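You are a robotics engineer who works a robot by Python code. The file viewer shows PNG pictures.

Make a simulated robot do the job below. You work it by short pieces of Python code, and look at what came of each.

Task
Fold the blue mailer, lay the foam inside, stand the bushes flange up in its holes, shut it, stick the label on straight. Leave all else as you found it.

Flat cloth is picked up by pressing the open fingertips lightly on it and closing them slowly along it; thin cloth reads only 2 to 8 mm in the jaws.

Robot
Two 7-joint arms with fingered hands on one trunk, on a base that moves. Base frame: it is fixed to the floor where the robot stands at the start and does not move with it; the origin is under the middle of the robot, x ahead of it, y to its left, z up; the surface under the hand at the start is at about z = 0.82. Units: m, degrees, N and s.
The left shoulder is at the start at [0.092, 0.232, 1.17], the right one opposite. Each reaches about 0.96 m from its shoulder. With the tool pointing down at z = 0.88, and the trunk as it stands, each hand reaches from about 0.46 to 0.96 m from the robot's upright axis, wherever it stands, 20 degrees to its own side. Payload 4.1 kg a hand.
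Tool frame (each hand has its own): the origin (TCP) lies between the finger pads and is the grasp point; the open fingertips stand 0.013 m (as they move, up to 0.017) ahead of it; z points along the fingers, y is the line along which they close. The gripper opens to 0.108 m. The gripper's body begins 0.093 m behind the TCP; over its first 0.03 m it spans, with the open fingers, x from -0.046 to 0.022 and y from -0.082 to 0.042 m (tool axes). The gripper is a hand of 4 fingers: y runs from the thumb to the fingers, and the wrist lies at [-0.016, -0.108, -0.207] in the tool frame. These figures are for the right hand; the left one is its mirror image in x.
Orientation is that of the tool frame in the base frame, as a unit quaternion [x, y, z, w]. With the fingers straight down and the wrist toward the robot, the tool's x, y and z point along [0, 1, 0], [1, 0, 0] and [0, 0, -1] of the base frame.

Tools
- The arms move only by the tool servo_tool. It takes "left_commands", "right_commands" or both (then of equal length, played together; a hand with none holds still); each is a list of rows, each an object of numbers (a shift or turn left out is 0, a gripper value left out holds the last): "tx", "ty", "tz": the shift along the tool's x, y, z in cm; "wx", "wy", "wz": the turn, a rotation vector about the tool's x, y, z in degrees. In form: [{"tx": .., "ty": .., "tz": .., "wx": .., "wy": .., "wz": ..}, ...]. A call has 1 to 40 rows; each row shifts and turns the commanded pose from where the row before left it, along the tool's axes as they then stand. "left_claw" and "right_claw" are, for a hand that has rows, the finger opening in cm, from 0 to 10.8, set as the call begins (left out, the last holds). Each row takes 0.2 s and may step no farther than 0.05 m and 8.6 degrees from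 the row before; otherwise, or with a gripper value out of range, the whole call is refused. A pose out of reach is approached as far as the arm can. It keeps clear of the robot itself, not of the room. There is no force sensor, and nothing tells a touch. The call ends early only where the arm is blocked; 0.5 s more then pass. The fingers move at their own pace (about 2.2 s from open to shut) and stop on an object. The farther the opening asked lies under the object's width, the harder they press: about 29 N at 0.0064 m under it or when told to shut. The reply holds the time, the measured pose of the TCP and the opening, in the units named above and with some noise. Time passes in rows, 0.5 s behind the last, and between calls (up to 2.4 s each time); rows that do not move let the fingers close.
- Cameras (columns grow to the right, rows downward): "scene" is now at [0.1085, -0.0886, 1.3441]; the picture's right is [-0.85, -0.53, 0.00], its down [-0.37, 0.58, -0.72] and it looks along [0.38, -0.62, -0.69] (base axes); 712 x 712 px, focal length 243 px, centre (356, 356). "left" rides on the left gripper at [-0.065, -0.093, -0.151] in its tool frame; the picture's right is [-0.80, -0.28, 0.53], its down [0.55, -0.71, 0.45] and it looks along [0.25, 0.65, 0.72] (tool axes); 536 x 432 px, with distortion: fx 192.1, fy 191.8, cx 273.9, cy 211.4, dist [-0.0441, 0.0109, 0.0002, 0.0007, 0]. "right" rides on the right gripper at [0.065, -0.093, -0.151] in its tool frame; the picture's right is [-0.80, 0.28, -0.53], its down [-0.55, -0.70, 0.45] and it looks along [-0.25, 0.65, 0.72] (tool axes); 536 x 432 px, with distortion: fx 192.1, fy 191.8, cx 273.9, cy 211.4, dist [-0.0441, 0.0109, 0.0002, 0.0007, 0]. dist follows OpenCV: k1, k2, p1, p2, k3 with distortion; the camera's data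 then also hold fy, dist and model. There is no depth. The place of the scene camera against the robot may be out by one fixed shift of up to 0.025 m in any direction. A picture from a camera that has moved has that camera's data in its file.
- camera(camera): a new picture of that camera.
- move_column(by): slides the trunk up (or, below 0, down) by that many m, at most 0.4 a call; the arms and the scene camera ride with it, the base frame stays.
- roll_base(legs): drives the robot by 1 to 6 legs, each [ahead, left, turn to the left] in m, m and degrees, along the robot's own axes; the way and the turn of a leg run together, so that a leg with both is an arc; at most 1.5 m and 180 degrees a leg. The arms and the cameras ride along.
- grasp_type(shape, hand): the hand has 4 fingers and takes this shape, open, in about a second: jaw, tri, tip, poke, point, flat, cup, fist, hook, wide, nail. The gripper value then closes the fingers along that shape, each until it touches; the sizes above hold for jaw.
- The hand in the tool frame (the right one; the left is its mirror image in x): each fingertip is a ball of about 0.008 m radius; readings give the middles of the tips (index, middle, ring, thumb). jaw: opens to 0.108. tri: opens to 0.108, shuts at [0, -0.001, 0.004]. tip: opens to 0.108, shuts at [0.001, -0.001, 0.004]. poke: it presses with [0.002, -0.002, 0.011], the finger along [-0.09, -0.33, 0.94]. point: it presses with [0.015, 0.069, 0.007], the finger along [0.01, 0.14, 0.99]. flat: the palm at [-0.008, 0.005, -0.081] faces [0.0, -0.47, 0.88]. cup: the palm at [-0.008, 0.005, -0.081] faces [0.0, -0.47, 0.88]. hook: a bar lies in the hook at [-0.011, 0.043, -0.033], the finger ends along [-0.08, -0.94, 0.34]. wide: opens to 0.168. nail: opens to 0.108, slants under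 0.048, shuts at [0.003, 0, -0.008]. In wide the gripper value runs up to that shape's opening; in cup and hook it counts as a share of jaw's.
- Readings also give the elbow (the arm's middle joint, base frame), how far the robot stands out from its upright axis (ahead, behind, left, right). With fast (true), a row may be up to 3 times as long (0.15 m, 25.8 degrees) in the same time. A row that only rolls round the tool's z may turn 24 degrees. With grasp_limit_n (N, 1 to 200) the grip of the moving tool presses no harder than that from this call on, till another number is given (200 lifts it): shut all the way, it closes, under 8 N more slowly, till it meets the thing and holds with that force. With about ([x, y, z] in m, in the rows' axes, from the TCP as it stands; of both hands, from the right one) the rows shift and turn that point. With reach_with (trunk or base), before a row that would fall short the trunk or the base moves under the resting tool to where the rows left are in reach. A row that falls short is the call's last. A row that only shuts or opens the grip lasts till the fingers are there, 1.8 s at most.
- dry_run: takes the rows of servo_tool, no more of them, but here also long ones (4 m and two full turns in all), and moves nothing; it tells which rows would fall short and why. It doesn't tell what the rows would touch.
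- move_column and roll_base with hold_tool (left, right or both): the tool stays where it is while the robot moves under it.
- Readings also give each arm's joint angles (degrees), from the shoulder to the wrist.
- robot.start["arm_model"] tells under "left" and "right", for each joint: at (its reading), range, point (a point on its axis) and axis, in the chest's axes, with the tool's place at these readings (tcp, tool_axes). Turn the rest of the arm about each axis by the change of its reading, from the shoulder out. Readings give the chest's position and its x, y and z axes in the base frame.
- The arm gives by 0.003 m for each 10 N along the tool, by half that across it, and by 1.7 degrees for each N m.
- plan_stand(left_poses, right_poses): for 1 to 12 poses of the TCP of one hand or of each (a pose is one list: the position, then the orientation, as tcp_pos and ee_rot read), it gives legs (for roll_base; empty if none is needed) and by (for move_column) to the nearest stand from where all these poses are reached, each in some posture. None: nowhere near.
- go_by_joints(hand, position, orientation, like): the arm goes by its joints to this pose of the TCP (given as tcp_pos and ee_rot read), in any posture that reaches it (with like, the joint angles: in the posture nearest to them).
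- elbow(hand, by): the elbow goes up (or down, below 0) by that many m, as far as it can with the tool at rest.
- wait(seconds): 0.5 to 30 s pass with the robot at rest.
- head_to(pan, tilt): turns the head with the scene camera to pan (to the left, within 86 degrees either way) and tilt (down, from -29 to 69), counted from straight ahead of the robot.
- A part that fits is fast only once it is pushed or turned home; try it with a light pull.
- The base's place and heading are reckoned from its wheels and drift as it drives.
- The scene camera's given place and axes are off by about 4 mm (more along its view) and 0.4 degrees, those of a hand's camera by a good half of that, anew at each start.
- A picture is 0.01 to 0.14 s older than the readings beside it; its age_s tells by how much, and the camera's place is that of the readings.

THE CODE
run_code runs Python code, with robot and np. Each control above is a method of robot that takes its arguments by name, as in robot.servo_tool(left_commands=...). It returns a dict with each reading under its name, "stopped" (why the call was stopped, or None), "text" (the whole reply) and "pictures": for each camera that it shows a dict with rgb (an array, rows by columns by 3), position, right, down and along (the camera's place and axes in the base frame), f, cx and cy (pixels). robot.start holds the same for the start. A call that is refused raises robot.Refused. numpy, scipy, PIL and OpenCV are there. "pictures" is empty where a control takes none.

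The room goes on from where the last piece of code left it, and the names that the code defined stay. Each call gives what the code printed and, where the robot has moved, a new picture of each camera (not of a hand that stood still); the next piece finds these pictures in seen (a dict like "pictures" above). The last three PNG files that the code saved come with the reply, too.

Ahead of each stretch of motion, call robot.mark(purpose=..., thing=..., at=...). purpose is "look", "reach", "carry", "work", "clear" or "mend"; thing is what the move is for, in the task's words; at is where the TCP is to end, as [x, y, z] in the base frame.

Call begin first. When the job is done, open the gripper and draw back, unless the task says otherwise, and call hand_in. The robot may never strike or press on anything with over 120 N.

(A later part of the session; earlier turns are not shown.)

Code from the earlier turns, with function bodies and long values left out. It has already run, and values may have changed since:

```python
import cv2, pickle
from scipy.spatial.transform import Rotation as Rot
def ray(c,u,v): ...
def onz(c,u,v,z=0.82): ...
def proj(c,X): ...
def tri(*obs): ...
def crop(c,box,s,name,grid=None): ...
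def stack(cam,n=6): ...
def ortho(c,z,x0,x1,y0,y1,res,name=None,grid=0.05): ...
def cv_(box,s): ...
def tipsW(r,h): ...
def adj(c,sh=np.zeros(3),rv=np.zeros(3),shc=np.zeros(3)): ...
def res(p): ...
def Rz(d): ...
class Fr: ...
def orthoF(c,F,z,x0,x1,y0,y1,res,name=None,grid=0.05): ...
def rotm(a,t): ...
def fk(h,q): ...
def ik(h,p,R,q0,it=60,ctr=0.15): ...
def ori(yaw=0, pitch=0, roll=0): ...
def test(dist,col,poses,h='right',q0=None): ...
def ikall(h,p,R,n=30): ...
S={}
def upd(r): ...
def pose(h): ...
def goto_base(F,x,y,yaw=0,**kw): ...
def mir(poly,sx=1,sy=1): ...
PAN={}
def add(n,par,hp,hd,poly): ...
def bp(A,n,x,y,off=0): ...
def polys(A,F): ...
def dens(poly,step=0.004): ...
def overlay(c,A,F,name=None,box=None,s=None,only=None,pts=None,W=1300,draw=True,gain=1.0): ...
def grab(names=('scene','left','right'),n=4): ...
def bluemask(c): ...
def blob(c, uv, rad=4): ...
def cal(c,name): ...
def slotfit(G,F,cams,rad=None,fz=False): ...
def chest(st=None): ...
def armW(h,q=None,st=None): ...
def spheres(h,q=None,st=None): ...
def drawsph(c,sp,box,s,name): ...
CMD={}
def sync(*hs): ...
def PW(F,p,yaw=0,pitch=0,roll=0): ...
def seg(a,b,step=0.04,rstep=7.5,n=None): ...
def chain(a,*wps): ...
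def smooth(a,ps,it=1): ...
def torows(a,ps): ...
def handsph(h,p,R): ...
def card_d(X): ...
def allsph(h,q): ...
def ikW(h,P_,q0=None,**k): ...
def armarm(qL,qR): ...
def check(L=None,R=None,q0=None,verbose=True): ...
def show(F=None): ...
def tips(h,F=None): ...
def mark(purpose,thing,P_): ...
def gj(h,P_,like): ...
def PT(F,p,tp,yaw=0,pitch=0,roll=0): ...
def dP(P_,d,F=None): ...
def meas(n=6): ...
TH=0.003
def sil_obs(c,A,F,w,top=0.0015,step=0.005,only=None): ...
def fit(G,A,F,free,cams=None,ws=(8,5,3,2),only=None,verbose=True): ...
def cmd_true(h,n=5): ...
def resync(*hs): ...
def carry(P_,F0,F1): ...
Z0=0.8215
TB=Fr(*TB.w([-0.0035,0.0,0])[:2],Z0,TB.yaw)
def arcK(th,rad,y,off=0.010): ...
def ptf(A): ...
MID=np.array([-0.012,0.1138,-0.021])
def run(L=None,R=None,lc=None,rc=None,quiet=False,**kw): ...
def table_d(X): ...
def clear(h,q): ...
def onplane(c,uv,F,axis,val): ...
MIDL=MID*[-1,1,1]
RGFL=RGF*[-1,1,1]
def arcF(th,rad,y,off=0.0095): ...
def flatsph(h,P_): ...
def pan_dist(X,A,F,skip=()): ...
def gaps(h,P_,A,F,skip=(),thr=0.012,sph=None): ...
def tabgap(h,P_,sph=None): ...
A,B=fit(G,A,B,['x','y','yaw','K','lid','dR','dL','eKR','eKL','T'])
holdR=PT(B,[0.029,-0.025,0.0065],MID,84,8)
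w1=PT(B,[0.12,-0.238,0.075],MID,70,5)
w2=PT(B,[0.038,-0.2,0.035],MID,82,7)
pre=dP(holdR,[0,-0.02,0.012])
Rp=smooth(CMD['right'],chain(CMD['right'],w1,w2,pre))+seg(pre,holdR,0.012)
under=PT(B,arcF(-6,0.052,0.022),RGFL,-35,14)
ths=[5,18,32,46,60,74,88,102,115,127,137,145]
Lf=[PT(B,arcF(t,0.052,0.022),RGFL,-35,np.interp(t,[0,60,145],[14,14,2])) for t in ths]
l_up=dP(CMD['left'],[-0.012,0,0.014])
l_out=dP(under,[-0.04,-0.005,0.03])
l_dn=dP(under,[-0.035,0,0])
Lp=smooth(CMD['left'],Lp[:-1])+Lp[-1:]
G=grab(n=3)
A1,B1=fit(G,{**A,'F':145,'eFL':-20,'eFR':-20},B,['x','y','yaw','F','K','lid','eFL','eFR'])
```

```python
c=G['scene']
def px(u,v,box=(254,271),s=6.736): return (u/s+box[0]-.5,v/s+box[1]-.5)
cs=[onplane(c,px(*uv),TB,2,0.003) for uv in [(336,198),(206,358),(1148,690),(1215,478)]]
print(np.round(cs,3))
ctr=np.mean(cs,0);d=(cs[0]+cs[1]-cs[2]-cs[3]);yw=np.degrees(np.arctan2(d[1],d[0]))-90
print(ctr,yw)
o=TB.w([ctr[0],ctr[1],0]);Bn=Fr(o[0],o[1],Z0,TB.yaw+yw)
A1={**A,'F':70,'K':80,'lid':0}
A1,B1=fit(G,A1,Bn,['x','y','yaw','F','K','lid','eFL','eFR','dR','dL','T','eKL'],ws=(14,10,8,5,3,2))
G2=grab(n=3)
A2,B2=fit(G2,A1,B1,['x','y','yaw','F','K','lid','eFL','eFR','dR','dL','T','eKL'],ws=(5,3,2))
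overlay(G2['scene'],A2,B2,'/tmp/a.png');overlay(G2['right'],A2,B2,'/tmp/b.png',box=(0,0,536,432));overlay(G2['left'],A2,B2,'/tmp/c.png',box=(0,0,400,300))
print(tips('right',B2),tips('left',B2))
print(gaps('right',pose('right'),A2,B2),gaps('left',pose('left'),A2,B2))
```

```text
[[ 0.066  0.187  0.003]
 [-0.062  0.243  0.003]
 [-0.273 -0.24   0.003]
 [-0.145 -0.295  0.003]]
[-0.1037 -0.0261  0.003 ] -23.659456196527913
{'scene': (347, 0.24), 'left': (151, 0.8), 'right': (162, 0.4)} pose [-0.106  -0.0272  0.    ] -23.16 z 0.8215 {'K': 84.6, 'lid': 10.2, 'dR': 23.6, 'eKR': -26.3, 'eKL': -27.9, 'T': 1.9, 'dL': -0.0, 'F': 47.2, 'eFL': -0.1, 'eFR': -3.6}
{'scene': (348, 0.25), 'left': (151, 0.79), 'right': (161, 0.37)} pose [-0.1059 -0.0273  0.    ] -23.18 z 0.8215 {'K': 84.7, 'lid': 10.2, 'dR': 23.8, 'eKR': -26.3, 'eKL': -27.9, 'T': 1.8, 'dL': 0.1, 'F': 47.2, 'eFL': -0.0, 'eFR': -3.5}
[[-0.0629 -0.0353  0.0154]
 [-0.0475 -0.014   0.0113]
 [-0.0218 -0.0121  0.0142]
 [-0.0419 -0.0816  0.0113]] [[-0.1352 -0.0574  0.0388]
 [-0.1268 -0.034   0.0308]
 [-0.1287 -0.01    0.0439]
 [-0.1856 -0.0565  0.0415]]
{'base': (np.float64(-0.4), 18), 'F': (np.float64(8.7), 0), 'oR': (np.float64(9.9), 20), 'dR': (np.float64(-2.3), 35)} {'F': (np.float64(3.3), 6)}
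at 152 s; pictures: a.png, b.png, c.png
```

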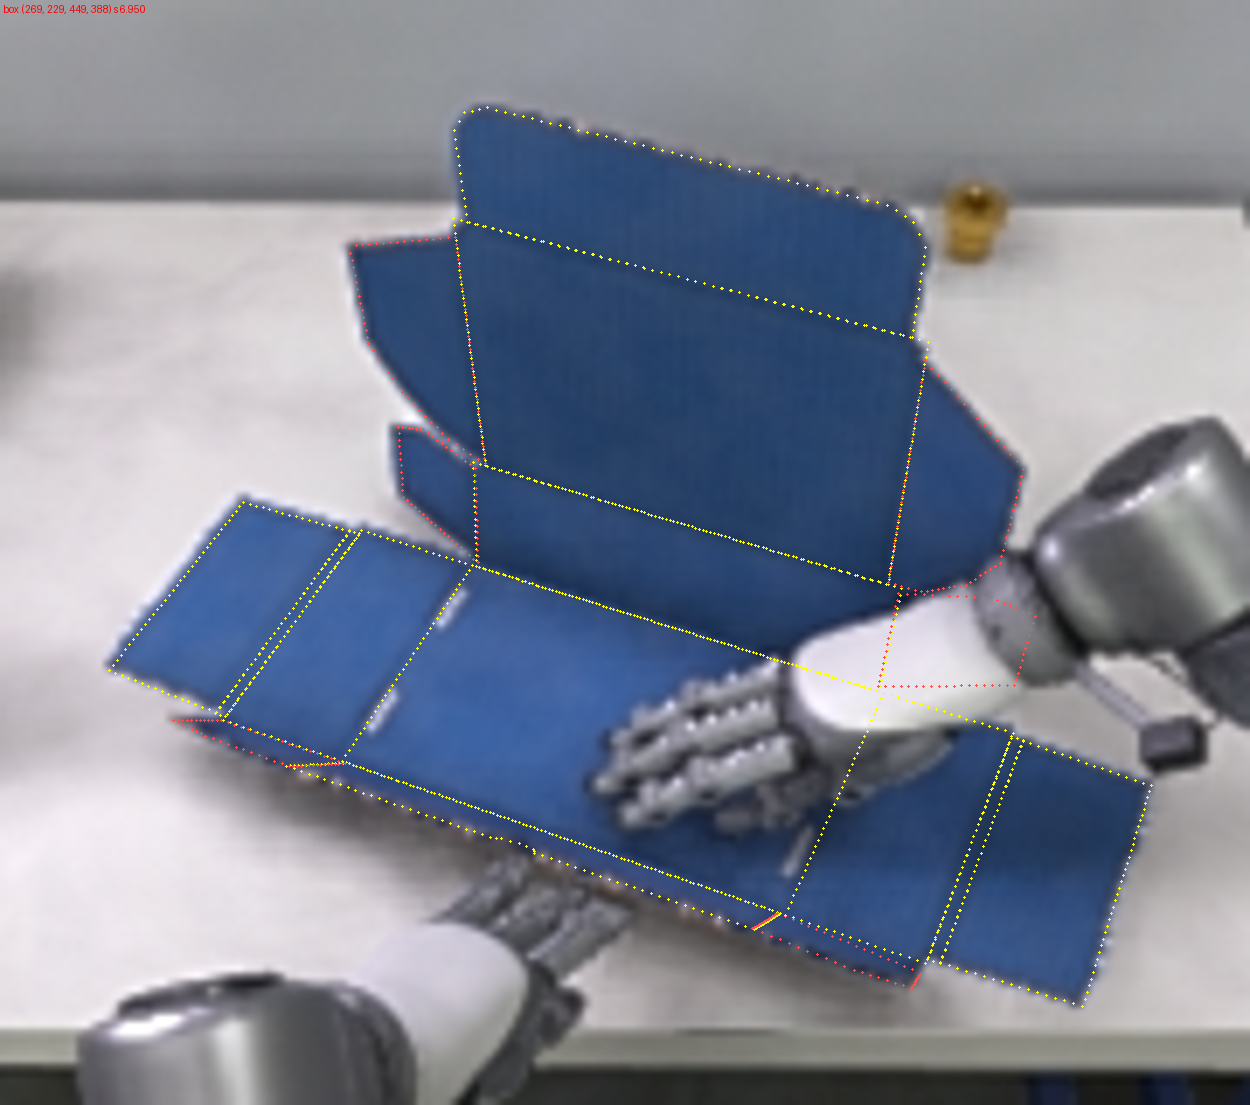

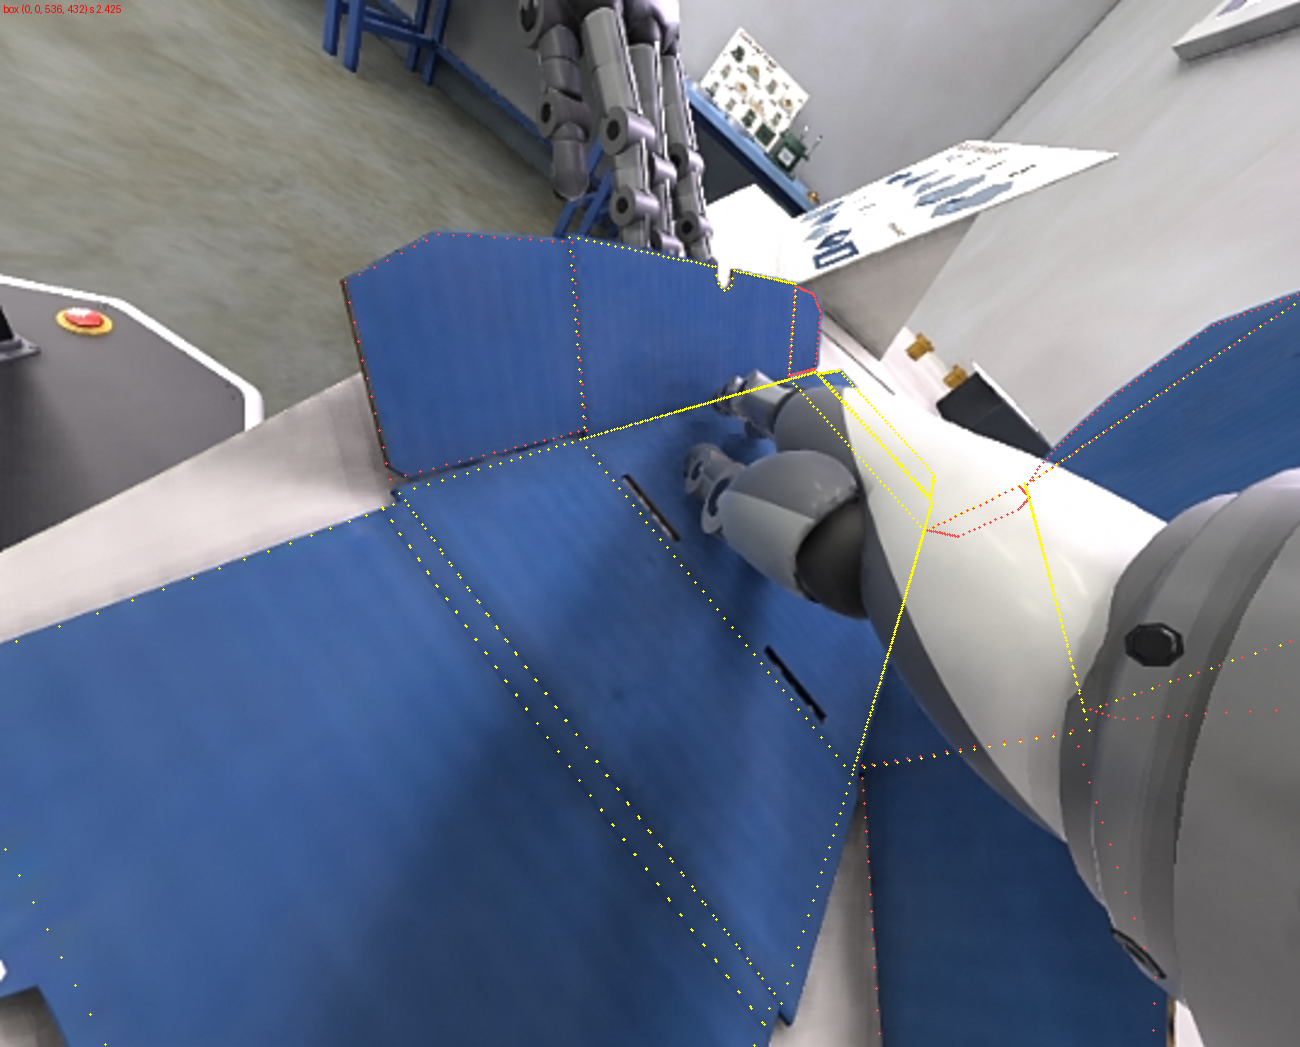

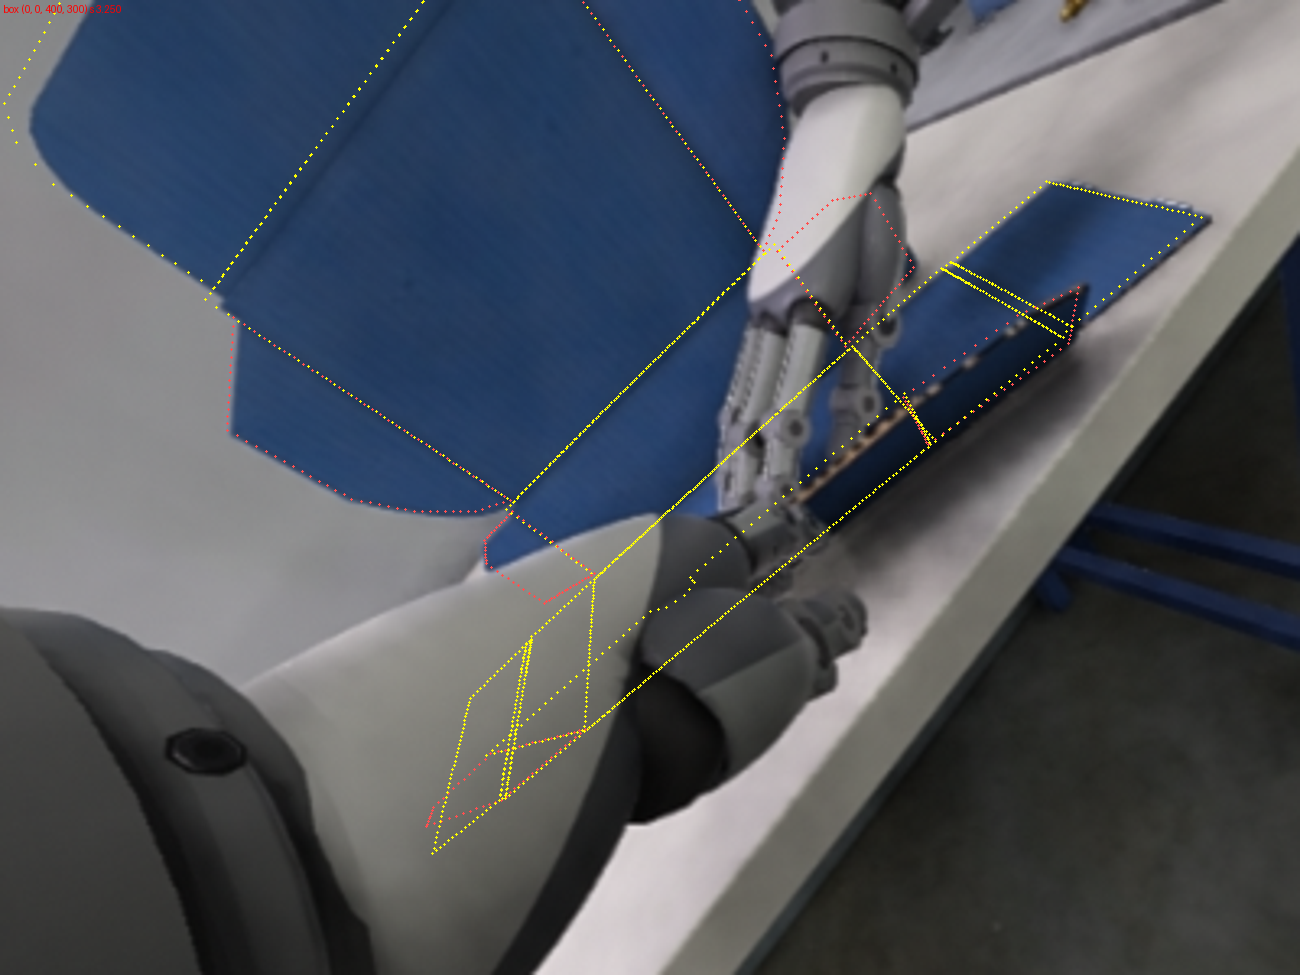

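```python
def avg(n=12):
    rs=[robot.camera(camera='left') for i in range(n)];o={}
    for h in('left','right'):
        p=np.array([r[h+'_tcp_pos'] for r in rs]);w=np.array([np.degrees(Rot.from_matrix(CMD[h][1].T@Rot.from_quat(r[h+'_ee_rot']).as_matrix()).as_rotvec()) for r in rs]);ft=np.array([r[h+'_fingertips'] for r in rs])
        o[h]=(p.mean(0),w.mean(0),ft.mean(0))
        print(h,'err mm',(B.R.T@(p.mean(0)-CMD[h][0])*1000).round(1),'sd',(p.std(0)*1000).round(1),'rot',w.mean(0).round(2),'sd',w.std(0).round(2));print((ft.mean(0)*1000).round(1).tolist(),'sd',(ft.std(0)*1000).round(1).max())
    return o
A,B=A2,B2
print(list(robot.camera(camera='left').keys()))
o=avg()
for h in('left','right'): print(h,'cmd_true-CMD mm',(B.R.T@(cmd_true(h)-CMD[h][0])*1000).round(1))
G=grab(('left','right'),6)
crop(G['left'],(190,120,310,230),10,'/tmp/a.png');crop(G['right'],(240,70,380,240),7,'/tmp/b.png')
```

```text
['stopped', 'text', 'taken', 'pictures']
Traceback (most recent call last):
  File "code77", line 10, in <module>
    o=avg()
  File "code77", line 4, in avg
    p=np.array([r[h+'_tcp_pos'] for r in rs]);w=np.array([np.degrees(Rot.from_matrix(CMD[h][1].T@Rot.from_quat(r[h+'_ee_rot']).as_matrix()).as_rotvec()) for r in rs]);ft=np.array([r[h+'_fingertips'] for r in rs])
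                ~^^^^^^^^^^^^^^
KeyError: 'left_tcp_pos'
at 152 s; pictures: none, as the robot has not moved
```

```python
def avg(n=3):
    rs=[upd(robot.wait(seconds=0.5)) for i in range(n)];o={}
    for h in('left','right'):
        p=np.array([r[h+'_tcp_pos'] for r in rs]);w=np.array([np.degrees(Rot.from_matrix(CMD[h][1].T@Rot.from_quat(r[h+'_ee_rot']).as_matrix()).as_rotvec()) for r in rs]);ft=np.array([r[h+'_fingertips'] for r in rs])
        o[h]=(p.mean(0),w.mean(0),ft.mean(0))
        print(h,'err mm',(B.R.T@(p.mean(0)-CMD[h][0])*1000).round(1),'sd',(p.std(0)*1000).round(1),'rot',w.mean(0).round(2),'sd',w.std(0).round(2));print((ft*1000).round(1).tolist())
    return o
o=avg(2)
for h in('left','right'): print(h,'cmd_true-CMD mm',(B.R.T@(cmd_true(h)-CMD[h][0])*1000).round(1))
G=grab(n=5)
A2,B2=fit(G,A,B,['x','y','yaw','F','K','lid','eFL','eFR','dR','dL','T','eKL'],ws=(5,3,2))
crop(G['left'],(190,120,310,230),10,'/tmp/a.png');crop(G['right'],(240,70,380,240),7,'/tmp/b.png')
```

```text
left err mm [-1.3  0.1 -0.1] sd [0.1 0.1 0.1] rot [ 0.34  0.05 -0.26] sd [0.13 0.01 0.13]
[[[-12.7, 104.4, -25.0], [10.9, 111.7, -16.7], [33.6, 105.1, -26.3], [-13.6, 54.1, -29.4]], [[-12.7, 104.4, -25.0], [10.9, 111.7, -16.7], [35.1, 104.7, -25.2], [-13.6, 54.1, -29.4]]]
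right err mm [-0.5 -0.6  2.7] sd [0.2 0.5 0.8] rot [-0.3   0.59  0.1 ] sd [0.17 0.02 0.01]
[[[12.2, 103.4, -26.8], [-11.2, 114.8, -21.2], [-35.0, 105.6, -25.8], [14.1, 52.5, -30.2]], [[12.2, 103.4, -26.8], [-11.2, 114.8, -21.2], [-35.0, 105.6, -25.8], [13.5, 53.6, -31.7]]]
left cmd_true-CMD mm [-1.3 -0.   0.6]
right cmd_true-CMD mm [-0.8 -0.7  0.6]
{'scene': (347, 0.22), 'left': (156, 0.49), 'right': (164, 0.39)} pose [-0.1054 -0.0282  0.    ] -23.59 z 0.8215 {'K': 86.5, 'lid': 7.6, 'dR': 24.5, 'eKR': -26.3, 'eKL': -27.9, 'T': 2.0, 'dL': -1.7, 'F': 41.8, 'eFL': -0.4, 'eFR': -2.9}
at 153 s; pictures: scene, a.png, b.png
```

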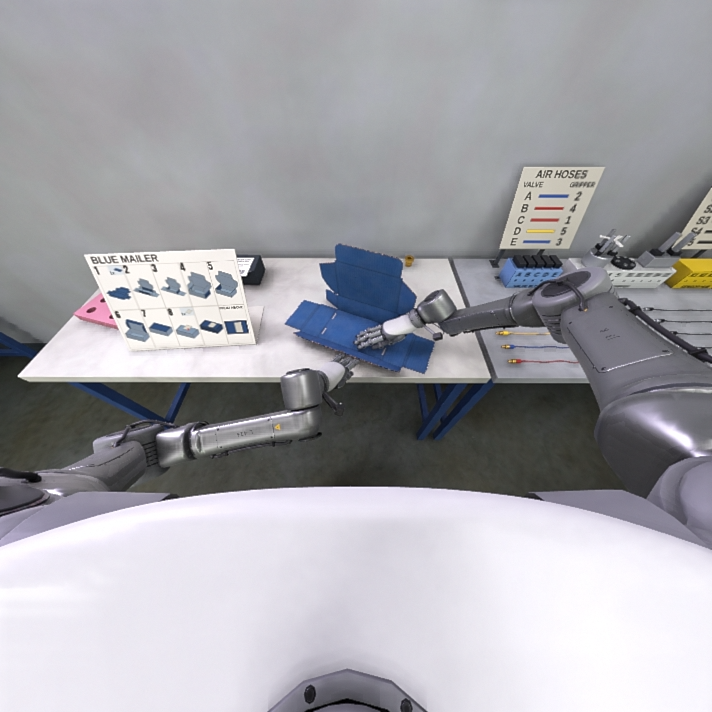

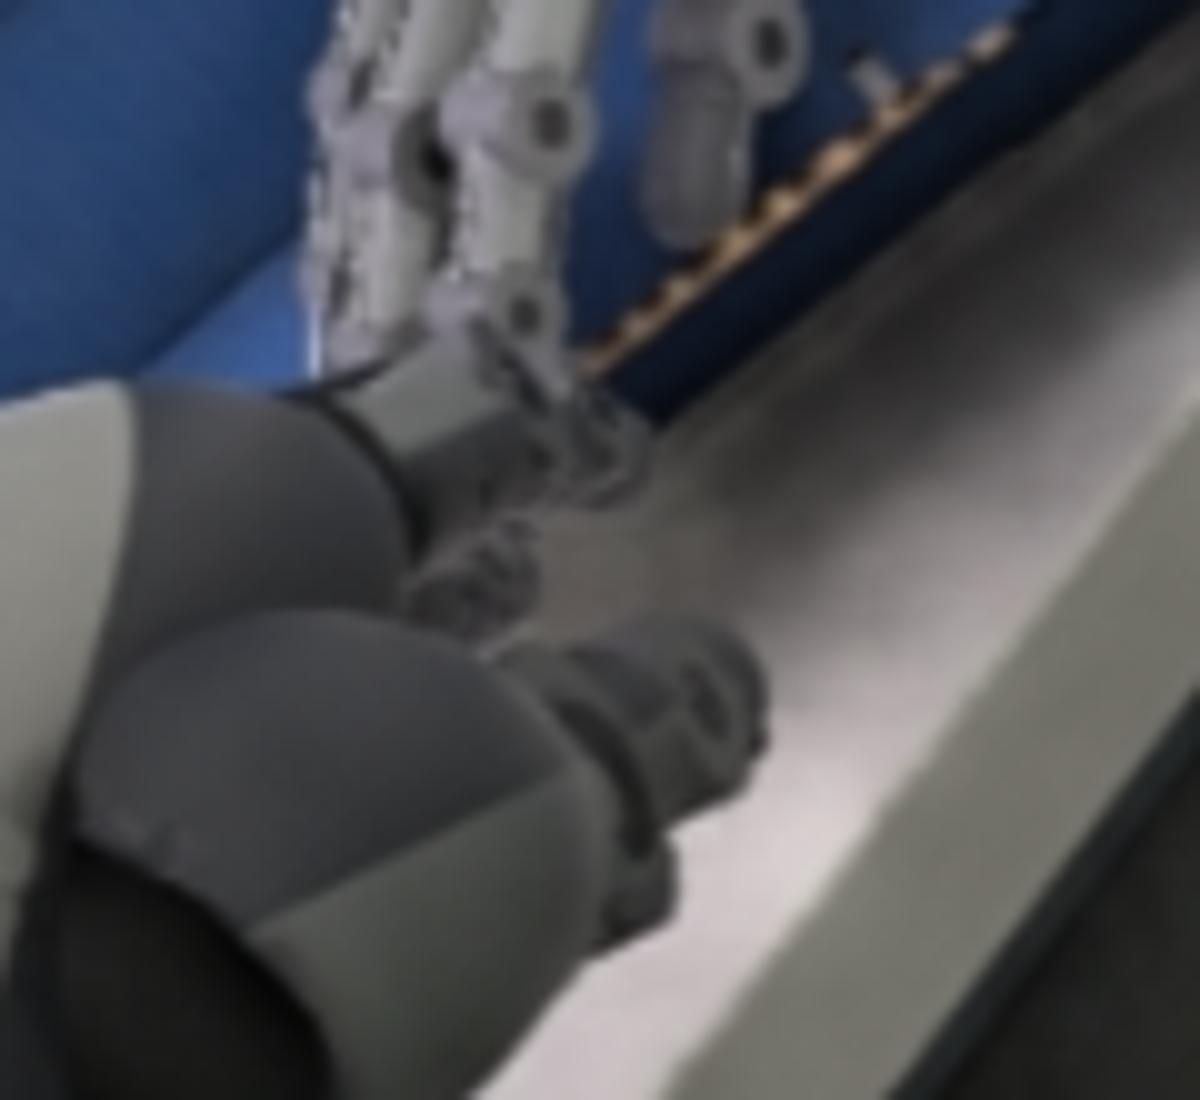

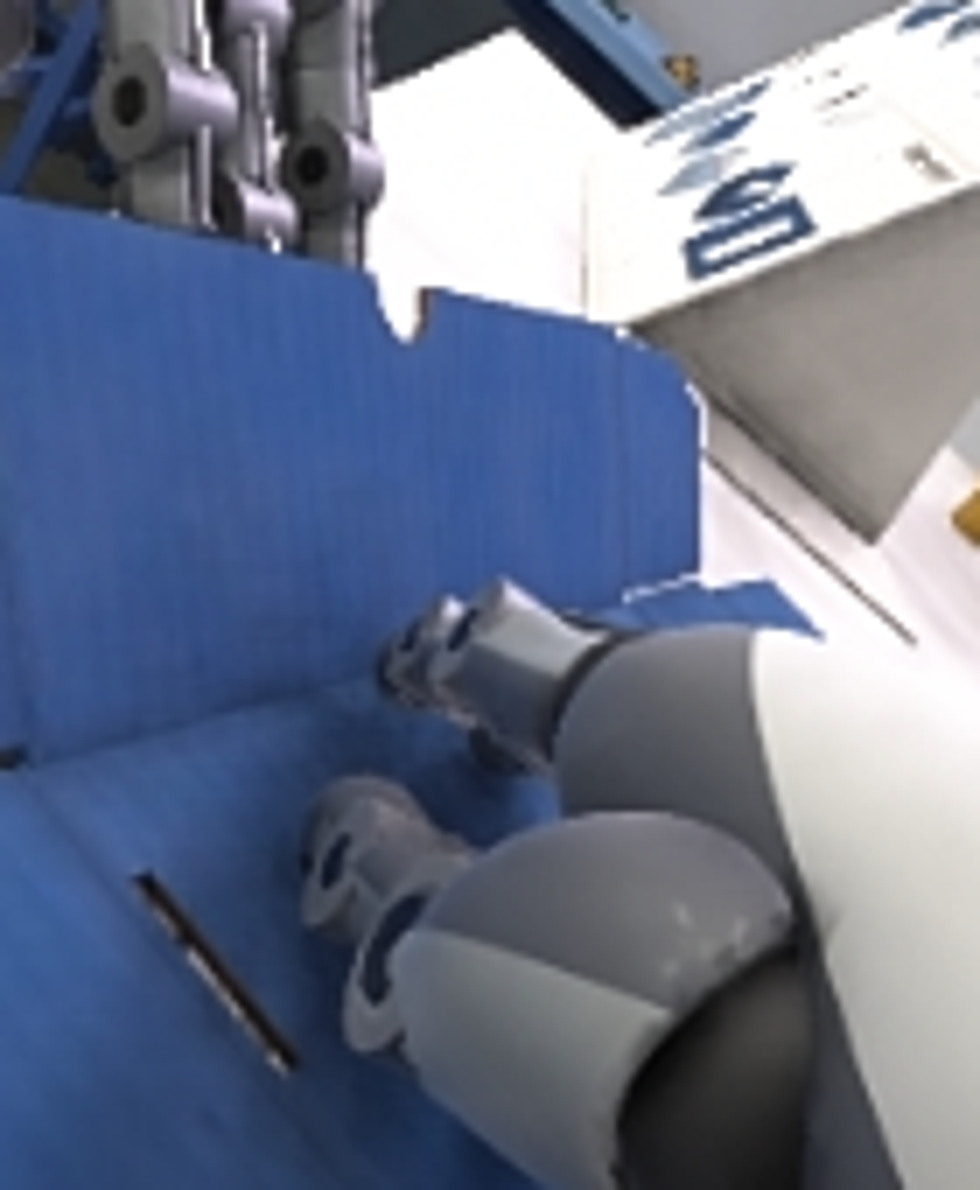

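```python
A,B=A2,B2
resync()
Afree={**A,'K':95.5,'lid':11.5}
for x,yw in((0.029,88),(0.025,92),(0.022,95)):
    h_=PT(B,[x,-0.002,0.0098],MID,yw,7);print(x,yw,gaps('right',h_,{**Afree,'F':147,'eFR':-20},B))
holdR=PT(B,[0.026,-0.002,0.002],MID,91,7)
up=dP(CMD['right'],[0,0,0.014]);pre=dP(holdR,[0,0,0.019])
Rp=[up]+seg(up,pre,0.03)+seg(pre,dP(holdR,[0,0,0.008]),0.012)+[holdR]
Lb=dP(CMD['left'],[-0.014,0,-0.008])
Lp=[Lb]
Rp=[CMD['right']]+Rp
for p in Rp: print(B.l(p[0]+p[1]@MID).round(3),gaps('right',p,A,B,thr=0.008))
print(gaps('left',Lb,A,B,thr=0.03),tabgap('left',Lb))
check(L=Lp,R=Rp)
mark('mend','blue mailer',holdR)
r=run(L=Lp,R=Rp)
print(tips('right'),tips('left'))
G=grab(n=4)
A,B=fit(G,{**Afree,'F':32},B,['x','y','yaw','F','K','lid','eFL','eFR','dR','dL','T','eKL'],ws=(10,8,5,3,2))
overlay(G['scene'],A,B,'/tmp/a.png')
```

```text
0.029 88 {'base': (np.float64(-1.2), 6), 'F': (np.float64(8.0), 21), 'K': (np.float64(5.9), 24), 'eFR': (np.float64(9.0), 21), 'eKR': (np.float64(6.2), 24), 'lid': (np.float64(6.5), 24), 'dR': (np.float64(-9.3), 25)}
0.025 92 {'base': (np.float64(-1.2), 6), 'F': (np.float64(11.9), 20), 'K': (np.float64(1.9), 24), 'eKR': (np.float64(2.1), 24), 'lid': (np.float64(2.4), 24), 'dR': (np.float64(-12.7), 25)}
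0.022 95 {'base': (np.float64(-1.2), 6), 'K': (np.float64(-1.1), 24), 'eKR': (np.float64(-0.8), 24), 'lid': (np.float64(-0.7), 24), 'dR': (np.float64(-14.6), 25)}
[-0.048 -0.014  0.007] {'base': (np.float64(-3.7), 6), 'F': (np.float64(4.9), 0), 'oR': (np.float64(7.0), 20), 'dR': (np.float64(-2.4), 35)}
[-0.048 -0.014  0.021] {'dR': (np.float64(-9.5), 35)}
[-0.03  -0.009  0.021] {'dR': (np.float64(-6.6), 26)}
[-0.012 -0.005  0.021] {'dR': (np.float64(-5.9), 26)}
[ 0.007 -0.003  0.021] {'dR': (np.float64(-4.8), 26)}
[ 0.026 -0.002  0.021] {'dR': (np.float64(-3.7), 26)}
[ 0.026 -0.002  0.01 ] {'base': (np.float64(-1.0), 6), 'dR': (np.float64(1.4), 25)}
[ 0.026 -0.002  0.002] {'base': (np.float64(-9.0), 6), 'oR': (np.float64(6.8), 20), 'dR': (np.float64(5.9), 25)}
{'F': (np.float64(13.3), 6)} (np.float64(18.3), 6)
left n 1 err 0.000 margin 20 card 0.299 wall 0.647 table 0.057 q [ 21.  35. -70. 124.  -2. -73.  59.]
right n 8 err 0.000 margin 32 card 0.379 wall 0.447 table 0.021 q [  62.   43. -107.   70.   -7.   16.   78.]
arm-arm 0.136 at 1
left flat gap 0.1037 tcp [-0.2524 -0.0416  0.0019] err mm [-0.8  0.8 -0.4] rot [0. 0. 0.] q [20, 35, -70, 124, -2, -73, 59] card 0.298
right flat gap 0.0002 tcp [ 0.0161 -0.1134 -0.0286] err mm [ 0.2 -0.8  4.1] rot [-0.5 -0.3  0. ] q [64, 43, -109, 73, 2, 14, 70] card 0.391
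[[ 0.0021 -0.0145  0.0114]
 [ 0.0263 -0.0024  0.0075]
 [ 0.0492 -0.0115  0.0109]
 [-0.0004 -0.0612  0.0117]] [[-0.1509 -0.0575  0.031 ]
 [-0.1409 -0.0343  0.0216]
 [-0.1469 -0.0087  0.03  ]
 [-0.1996 -0.057   0.0327]]
{'scene': (288, 0.52), 'left': (213, 0.68), 'right': (264, 0.54)} pose [-0.1038 -0.0276  0.    ] -22.87 z 0.8215 {'K': 85.3, 'lid': 7.7, 'dR': 45.0, 'eKR': -26.3, 'eKL': -27.4, 'T': 37.9, 'dL': 1.3, 'F': 27.0, 'eFL': 0.1, 'eFR': -2.3}
at 155 s; pictures: scene, right, left, a.png
```

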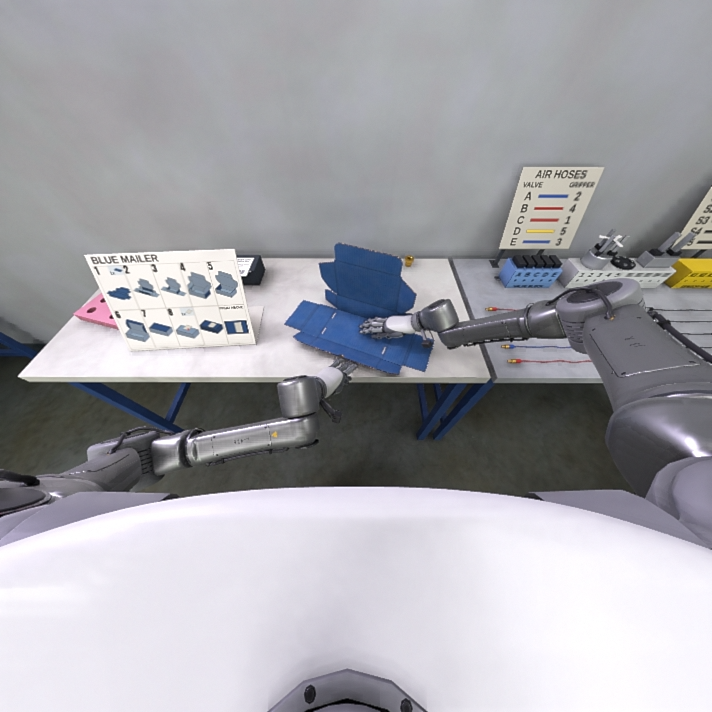

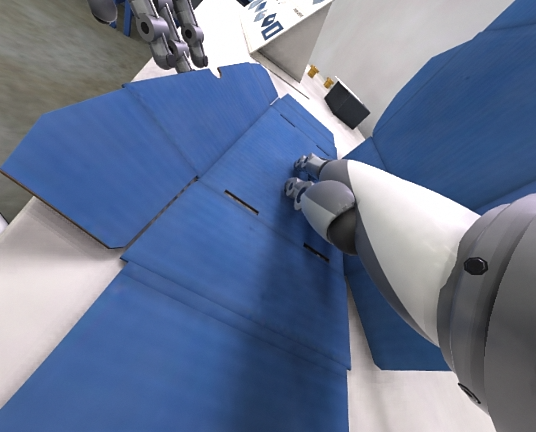

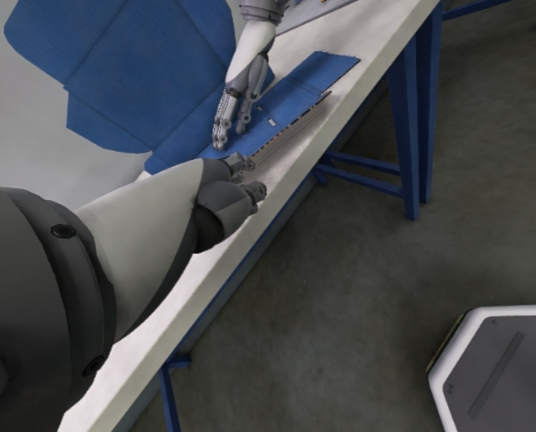

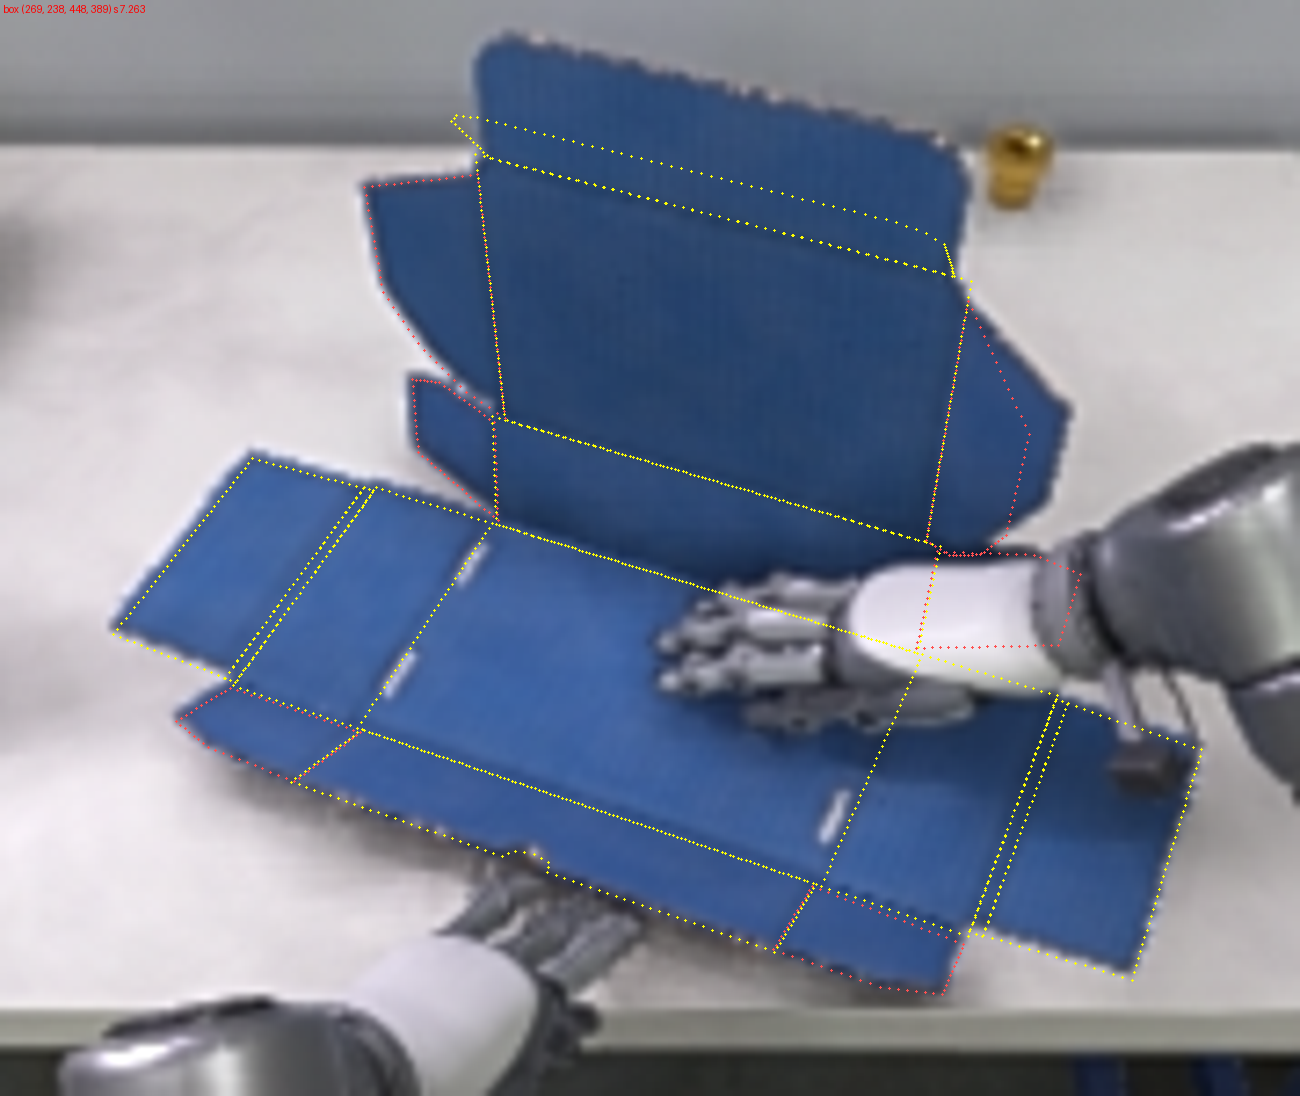

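```python
A,B=fit(G,{**A,'T':2,'dR':23},B,['x','y','yaw','F','K','lid','eFL','eFR','dR','dL','T','eKL'],ws=(5,3,2))
yF=-0.022
def Fp(t,r=0.053): return PT(B,arcF(t,r,yF),MIDL,0,np.interp(t,[25,70,145],[9,9,2]))
Lp=[Fp(20,0.062),Fp(27,0.054)]+[Fp(t) for t in (42,57,72,87,101)]
for t,p in zip((27,27,42,57,72,87,101),Lp): print(t,gaps('left',p,{**A,'F':t},B,thr=0.006),tabgap('left',p))
holdR=dP(CMD['right'],[0,0,-0.0045])
check(L=Lp)
mark('work','blue mailer front wall',Lp[-1])
r=run(L=Lp,R=[holdR])
print(tips('right'),tips('left'))
G=grab(n=4)
A1,B1=fit(G,{**A,'F':100},B,['x','y','yaw','F','K','lid','eFL','eFR'],ws=(10,8,5,3,2))
overlay(G['scene'],A1,B1,'/tmp/a.png')
```

```text
{'scene': (343, 0.45), 'left': (232, 0.6), 'right': (270, 0.5)} pose [-0.1038 -0.0274  0.    ] -22.9 z 0.8215 {'K': 85.1, 'lid': 8.8, 'dR': 22.8, 'eKR': -26.3, 'eKL': -27.5, 'T': 0.2, 'dL': 0.3, 'F': 26.7, 'eFL': 0.2, 'eFR': -2.8}
27 {} (np.float64(5.8), 6)
27 {'F': (np.float64(0.0), 6)} (np.float64(9.6), 6)
42 {'F': (np.float64(0.0), 6)} (np.float64(20.9), 18)
57 {'F': (np.float64(0.0), 6)} (np.float64(31.6), 18)
72 {'F': (np.float64(0.0), 6)} (np.float64(40.0), 18)
87 {'F': (np.float64(0.0), 6)} (np.float64(45.9), 6)
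101 {'F': (np.float64(0.0), 6)} (np.float64(47.3), 6)
left n 7 err 0.000 margin 25 card 0.286 wall 0.587 table 0.034 q [ 25.  31. -66. 118.  -1. -71.  58.]
arm-arm 0.121 at 6
left flat gap 0.0 tcp [-0.1884 -0.0346  0.0196] err mm [-2.  -0.6 -2.8] rot [ 0.1  0.1 -0.3] q [25, 32, -67, 118, -2, -71, 60] card 0.293
right flat gap 0.0002 tcp [ 0.0151 -0.1124 -0.0291] err mm [1.6 1.7 8.1] rot [-1.1 -0.2  0.4] q [64, 43, -108, 72, 2, 14, 70] card 0.391
[[ 0.0029 -0.0137  0.0119]
 [ 0.0276 -0.0017  0.0072]
 [ 0.0502 -0.0115  0.0113]
 [ 0.0001 -0.0627  0.0119]] [[-0.0872 -0.0461  0.0573]
 [-0.0817 -0.0224  0.048 ]
 [-0.0868  0.0023  0.0559]
 [-0.1376 -0.048   0.0545]]
{'scene': (379, 0.41), 'left': (180, 0.45), 'right': (241, 0.25)} pose [-0.0947 -0.0305  0.    ] -23.78 z 0.8215 {'K': 85.5, 'lid': 8.7, 'dR': 22.8, 'eKR': -26.3, 'eKL': -27.5, 'T': 0.2, 'dL': 0.3, 'F': 84.9, 'eFL': -0.7, 'eFR': -0.9}
at 157 s; pictures: scene, left, a.png
```

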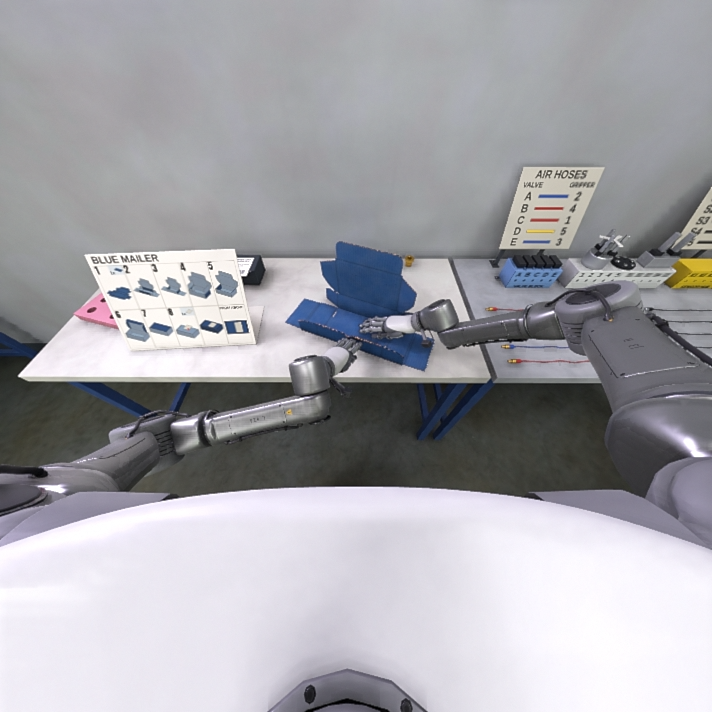

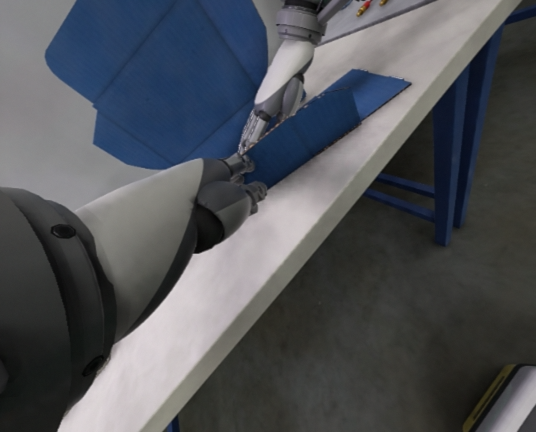

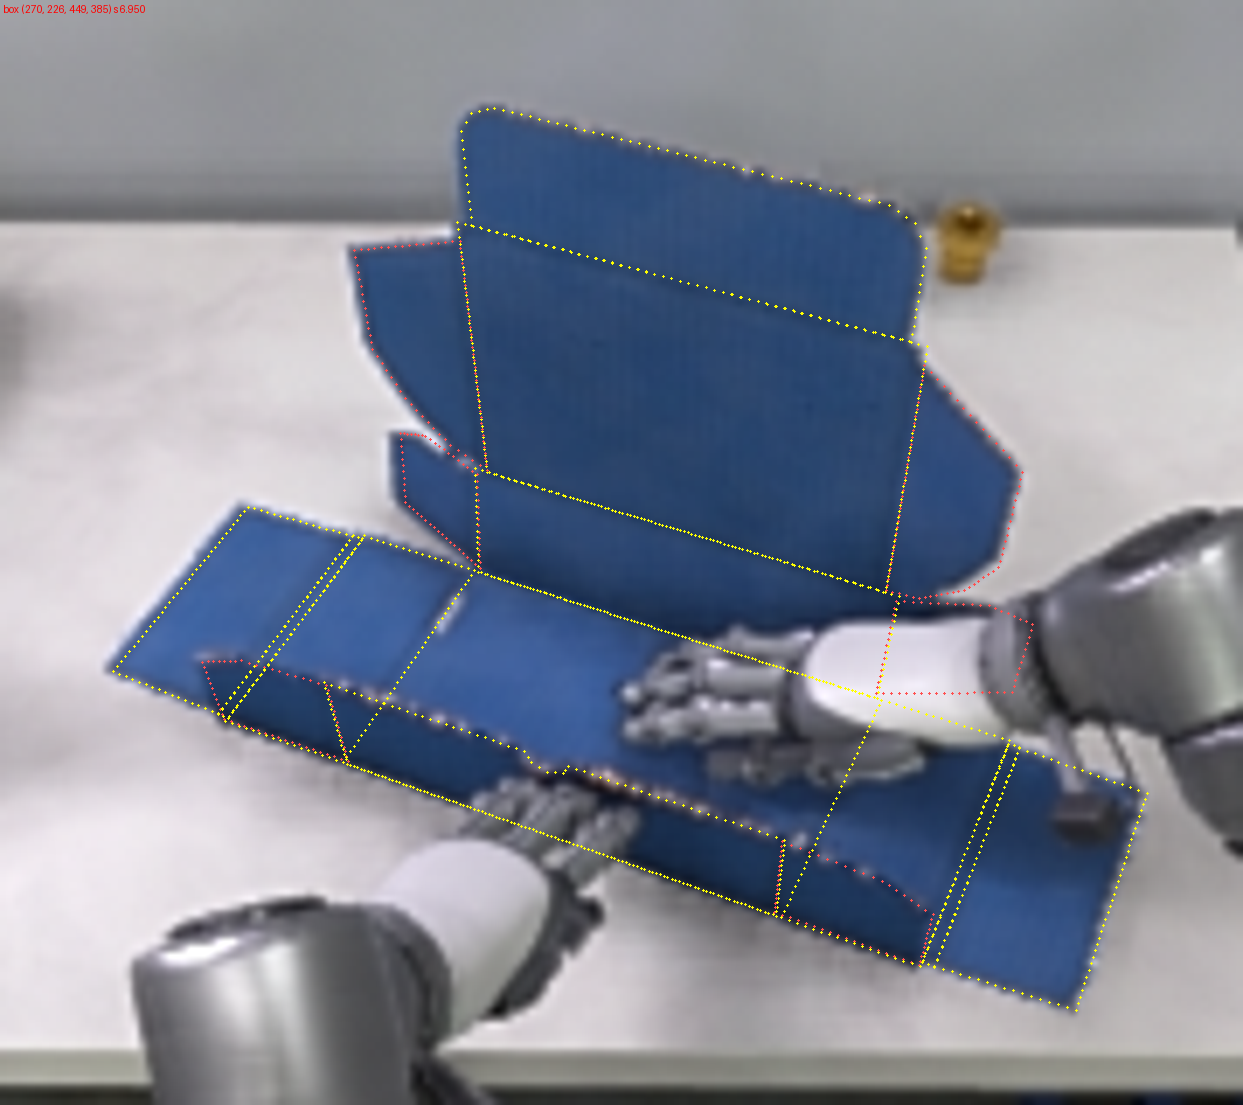

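```python
A,B=A1,B1
ML=np.array([0.011,0.1117,-0.0167])
print(np.array(S['left_fingertips'])[1])
Lp=[dP(PT(B,arcF(t,r_,yF),ML,0,2),[s_,0,0]) for t,r_,s_ in((100,0.054,0.004),(117,0.056,0.007),(133,0.057,0.008),(146,0.057,0.008))]
for t,p in zip((100,117,133,146),Lp): print(t,B.l(p[0]+p[1]@ML).round(3),gaps('right',pose('right'),{**A,'F':t},B,thr=0.006))
check(L=Lp)
mark('work','blue mailer front wall',Lp[-1])
r=run(L=Lp)
G=grab(n=4)
A1,B1=fit(G,{**A,'F':140,'eFL':-15,'eFR':-15},B,['x','y','yaw','F','K','lid','eFL','eFR'],ws=(10,8,5,3,2))
print(tips('right',B1),tips('left',B1))
overlay(G['scene'],A1,B1,'/tmp/a.png');overlay(G['right'],A1,B1,'/tmp/b.png',box=(0,0,536,432))
```

```text
[ 0.0116  0.1092 -0.017 ]
100 [-0.072 -0.022  0.056] {'base': (np.float64(-3.6), 18)}
117 [-0.052 -0.022  0.056] {'base': (np.float64(-3.6), 18)}
133 [-0.036 -0.022  0.05 ] {'base': (np.float64(-3.6), 18)}
146 [-0.026 -0.022  0.041] {'base': (np.float64(-3.6), 18), 'F': (np.float64(5.1), 4), 'eFR': (np.float64(3.5), 21)}
left n 4 err 0.000 margin 26 card 0.290 wall 0.527 table 0.071 q [ 34.  28. -65. 109.  10. -70.  56.]
arm-arm 0.068 at 3
left flat gap 0.1038 tcp [-0.1385 -0.0321  0.0219] err mm [-1.1  0.9  1.2] rot [-0.4 -0.   0.3] q [33, 28, -65, 109, 9, -70, 56] card 0.291
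right flat gap 0.0002 tcp [ 0.0079 -0.1138 -0.0299] err mm [2.3 0.9 7.3] rot [-1.  -0.4  0.4] q [64, 43, -108, 72, 2, 14, 70] card 0.393
{'scene': (275, 0.35), 'left': (169, 0.52), 'right': (140, 0.33)} pose [-0.0951 -0.0295  0.    ] -23.73 z 0.8215 {'K': 85.7, 'lid': 8.4, 'dR': 22.8, 'eKR': -26.3, 'eKL': -27.5, 'T': 0.2, 'dL': 0.3, 'F': 43.1, 'eFL': 22.7, 'eFR': 2.0}
[[-0.0051 -0.0161  0.0109]
 [ 0.0191 -0.0036  0.008 ]
 [ 0.0421 -0.0132  0.0105]
 [-0.0071 -0.0651  0.011 ]] [[-0.0364 -0.0468  0.0507]
 [-0.022  -0.0226  0.051 ]
 [-0.0331  0.0025  0.0513]
 [-0.085  -0.0466  0.0535]]
at 158 s; pictures: scene, left, a.png, b.png
```

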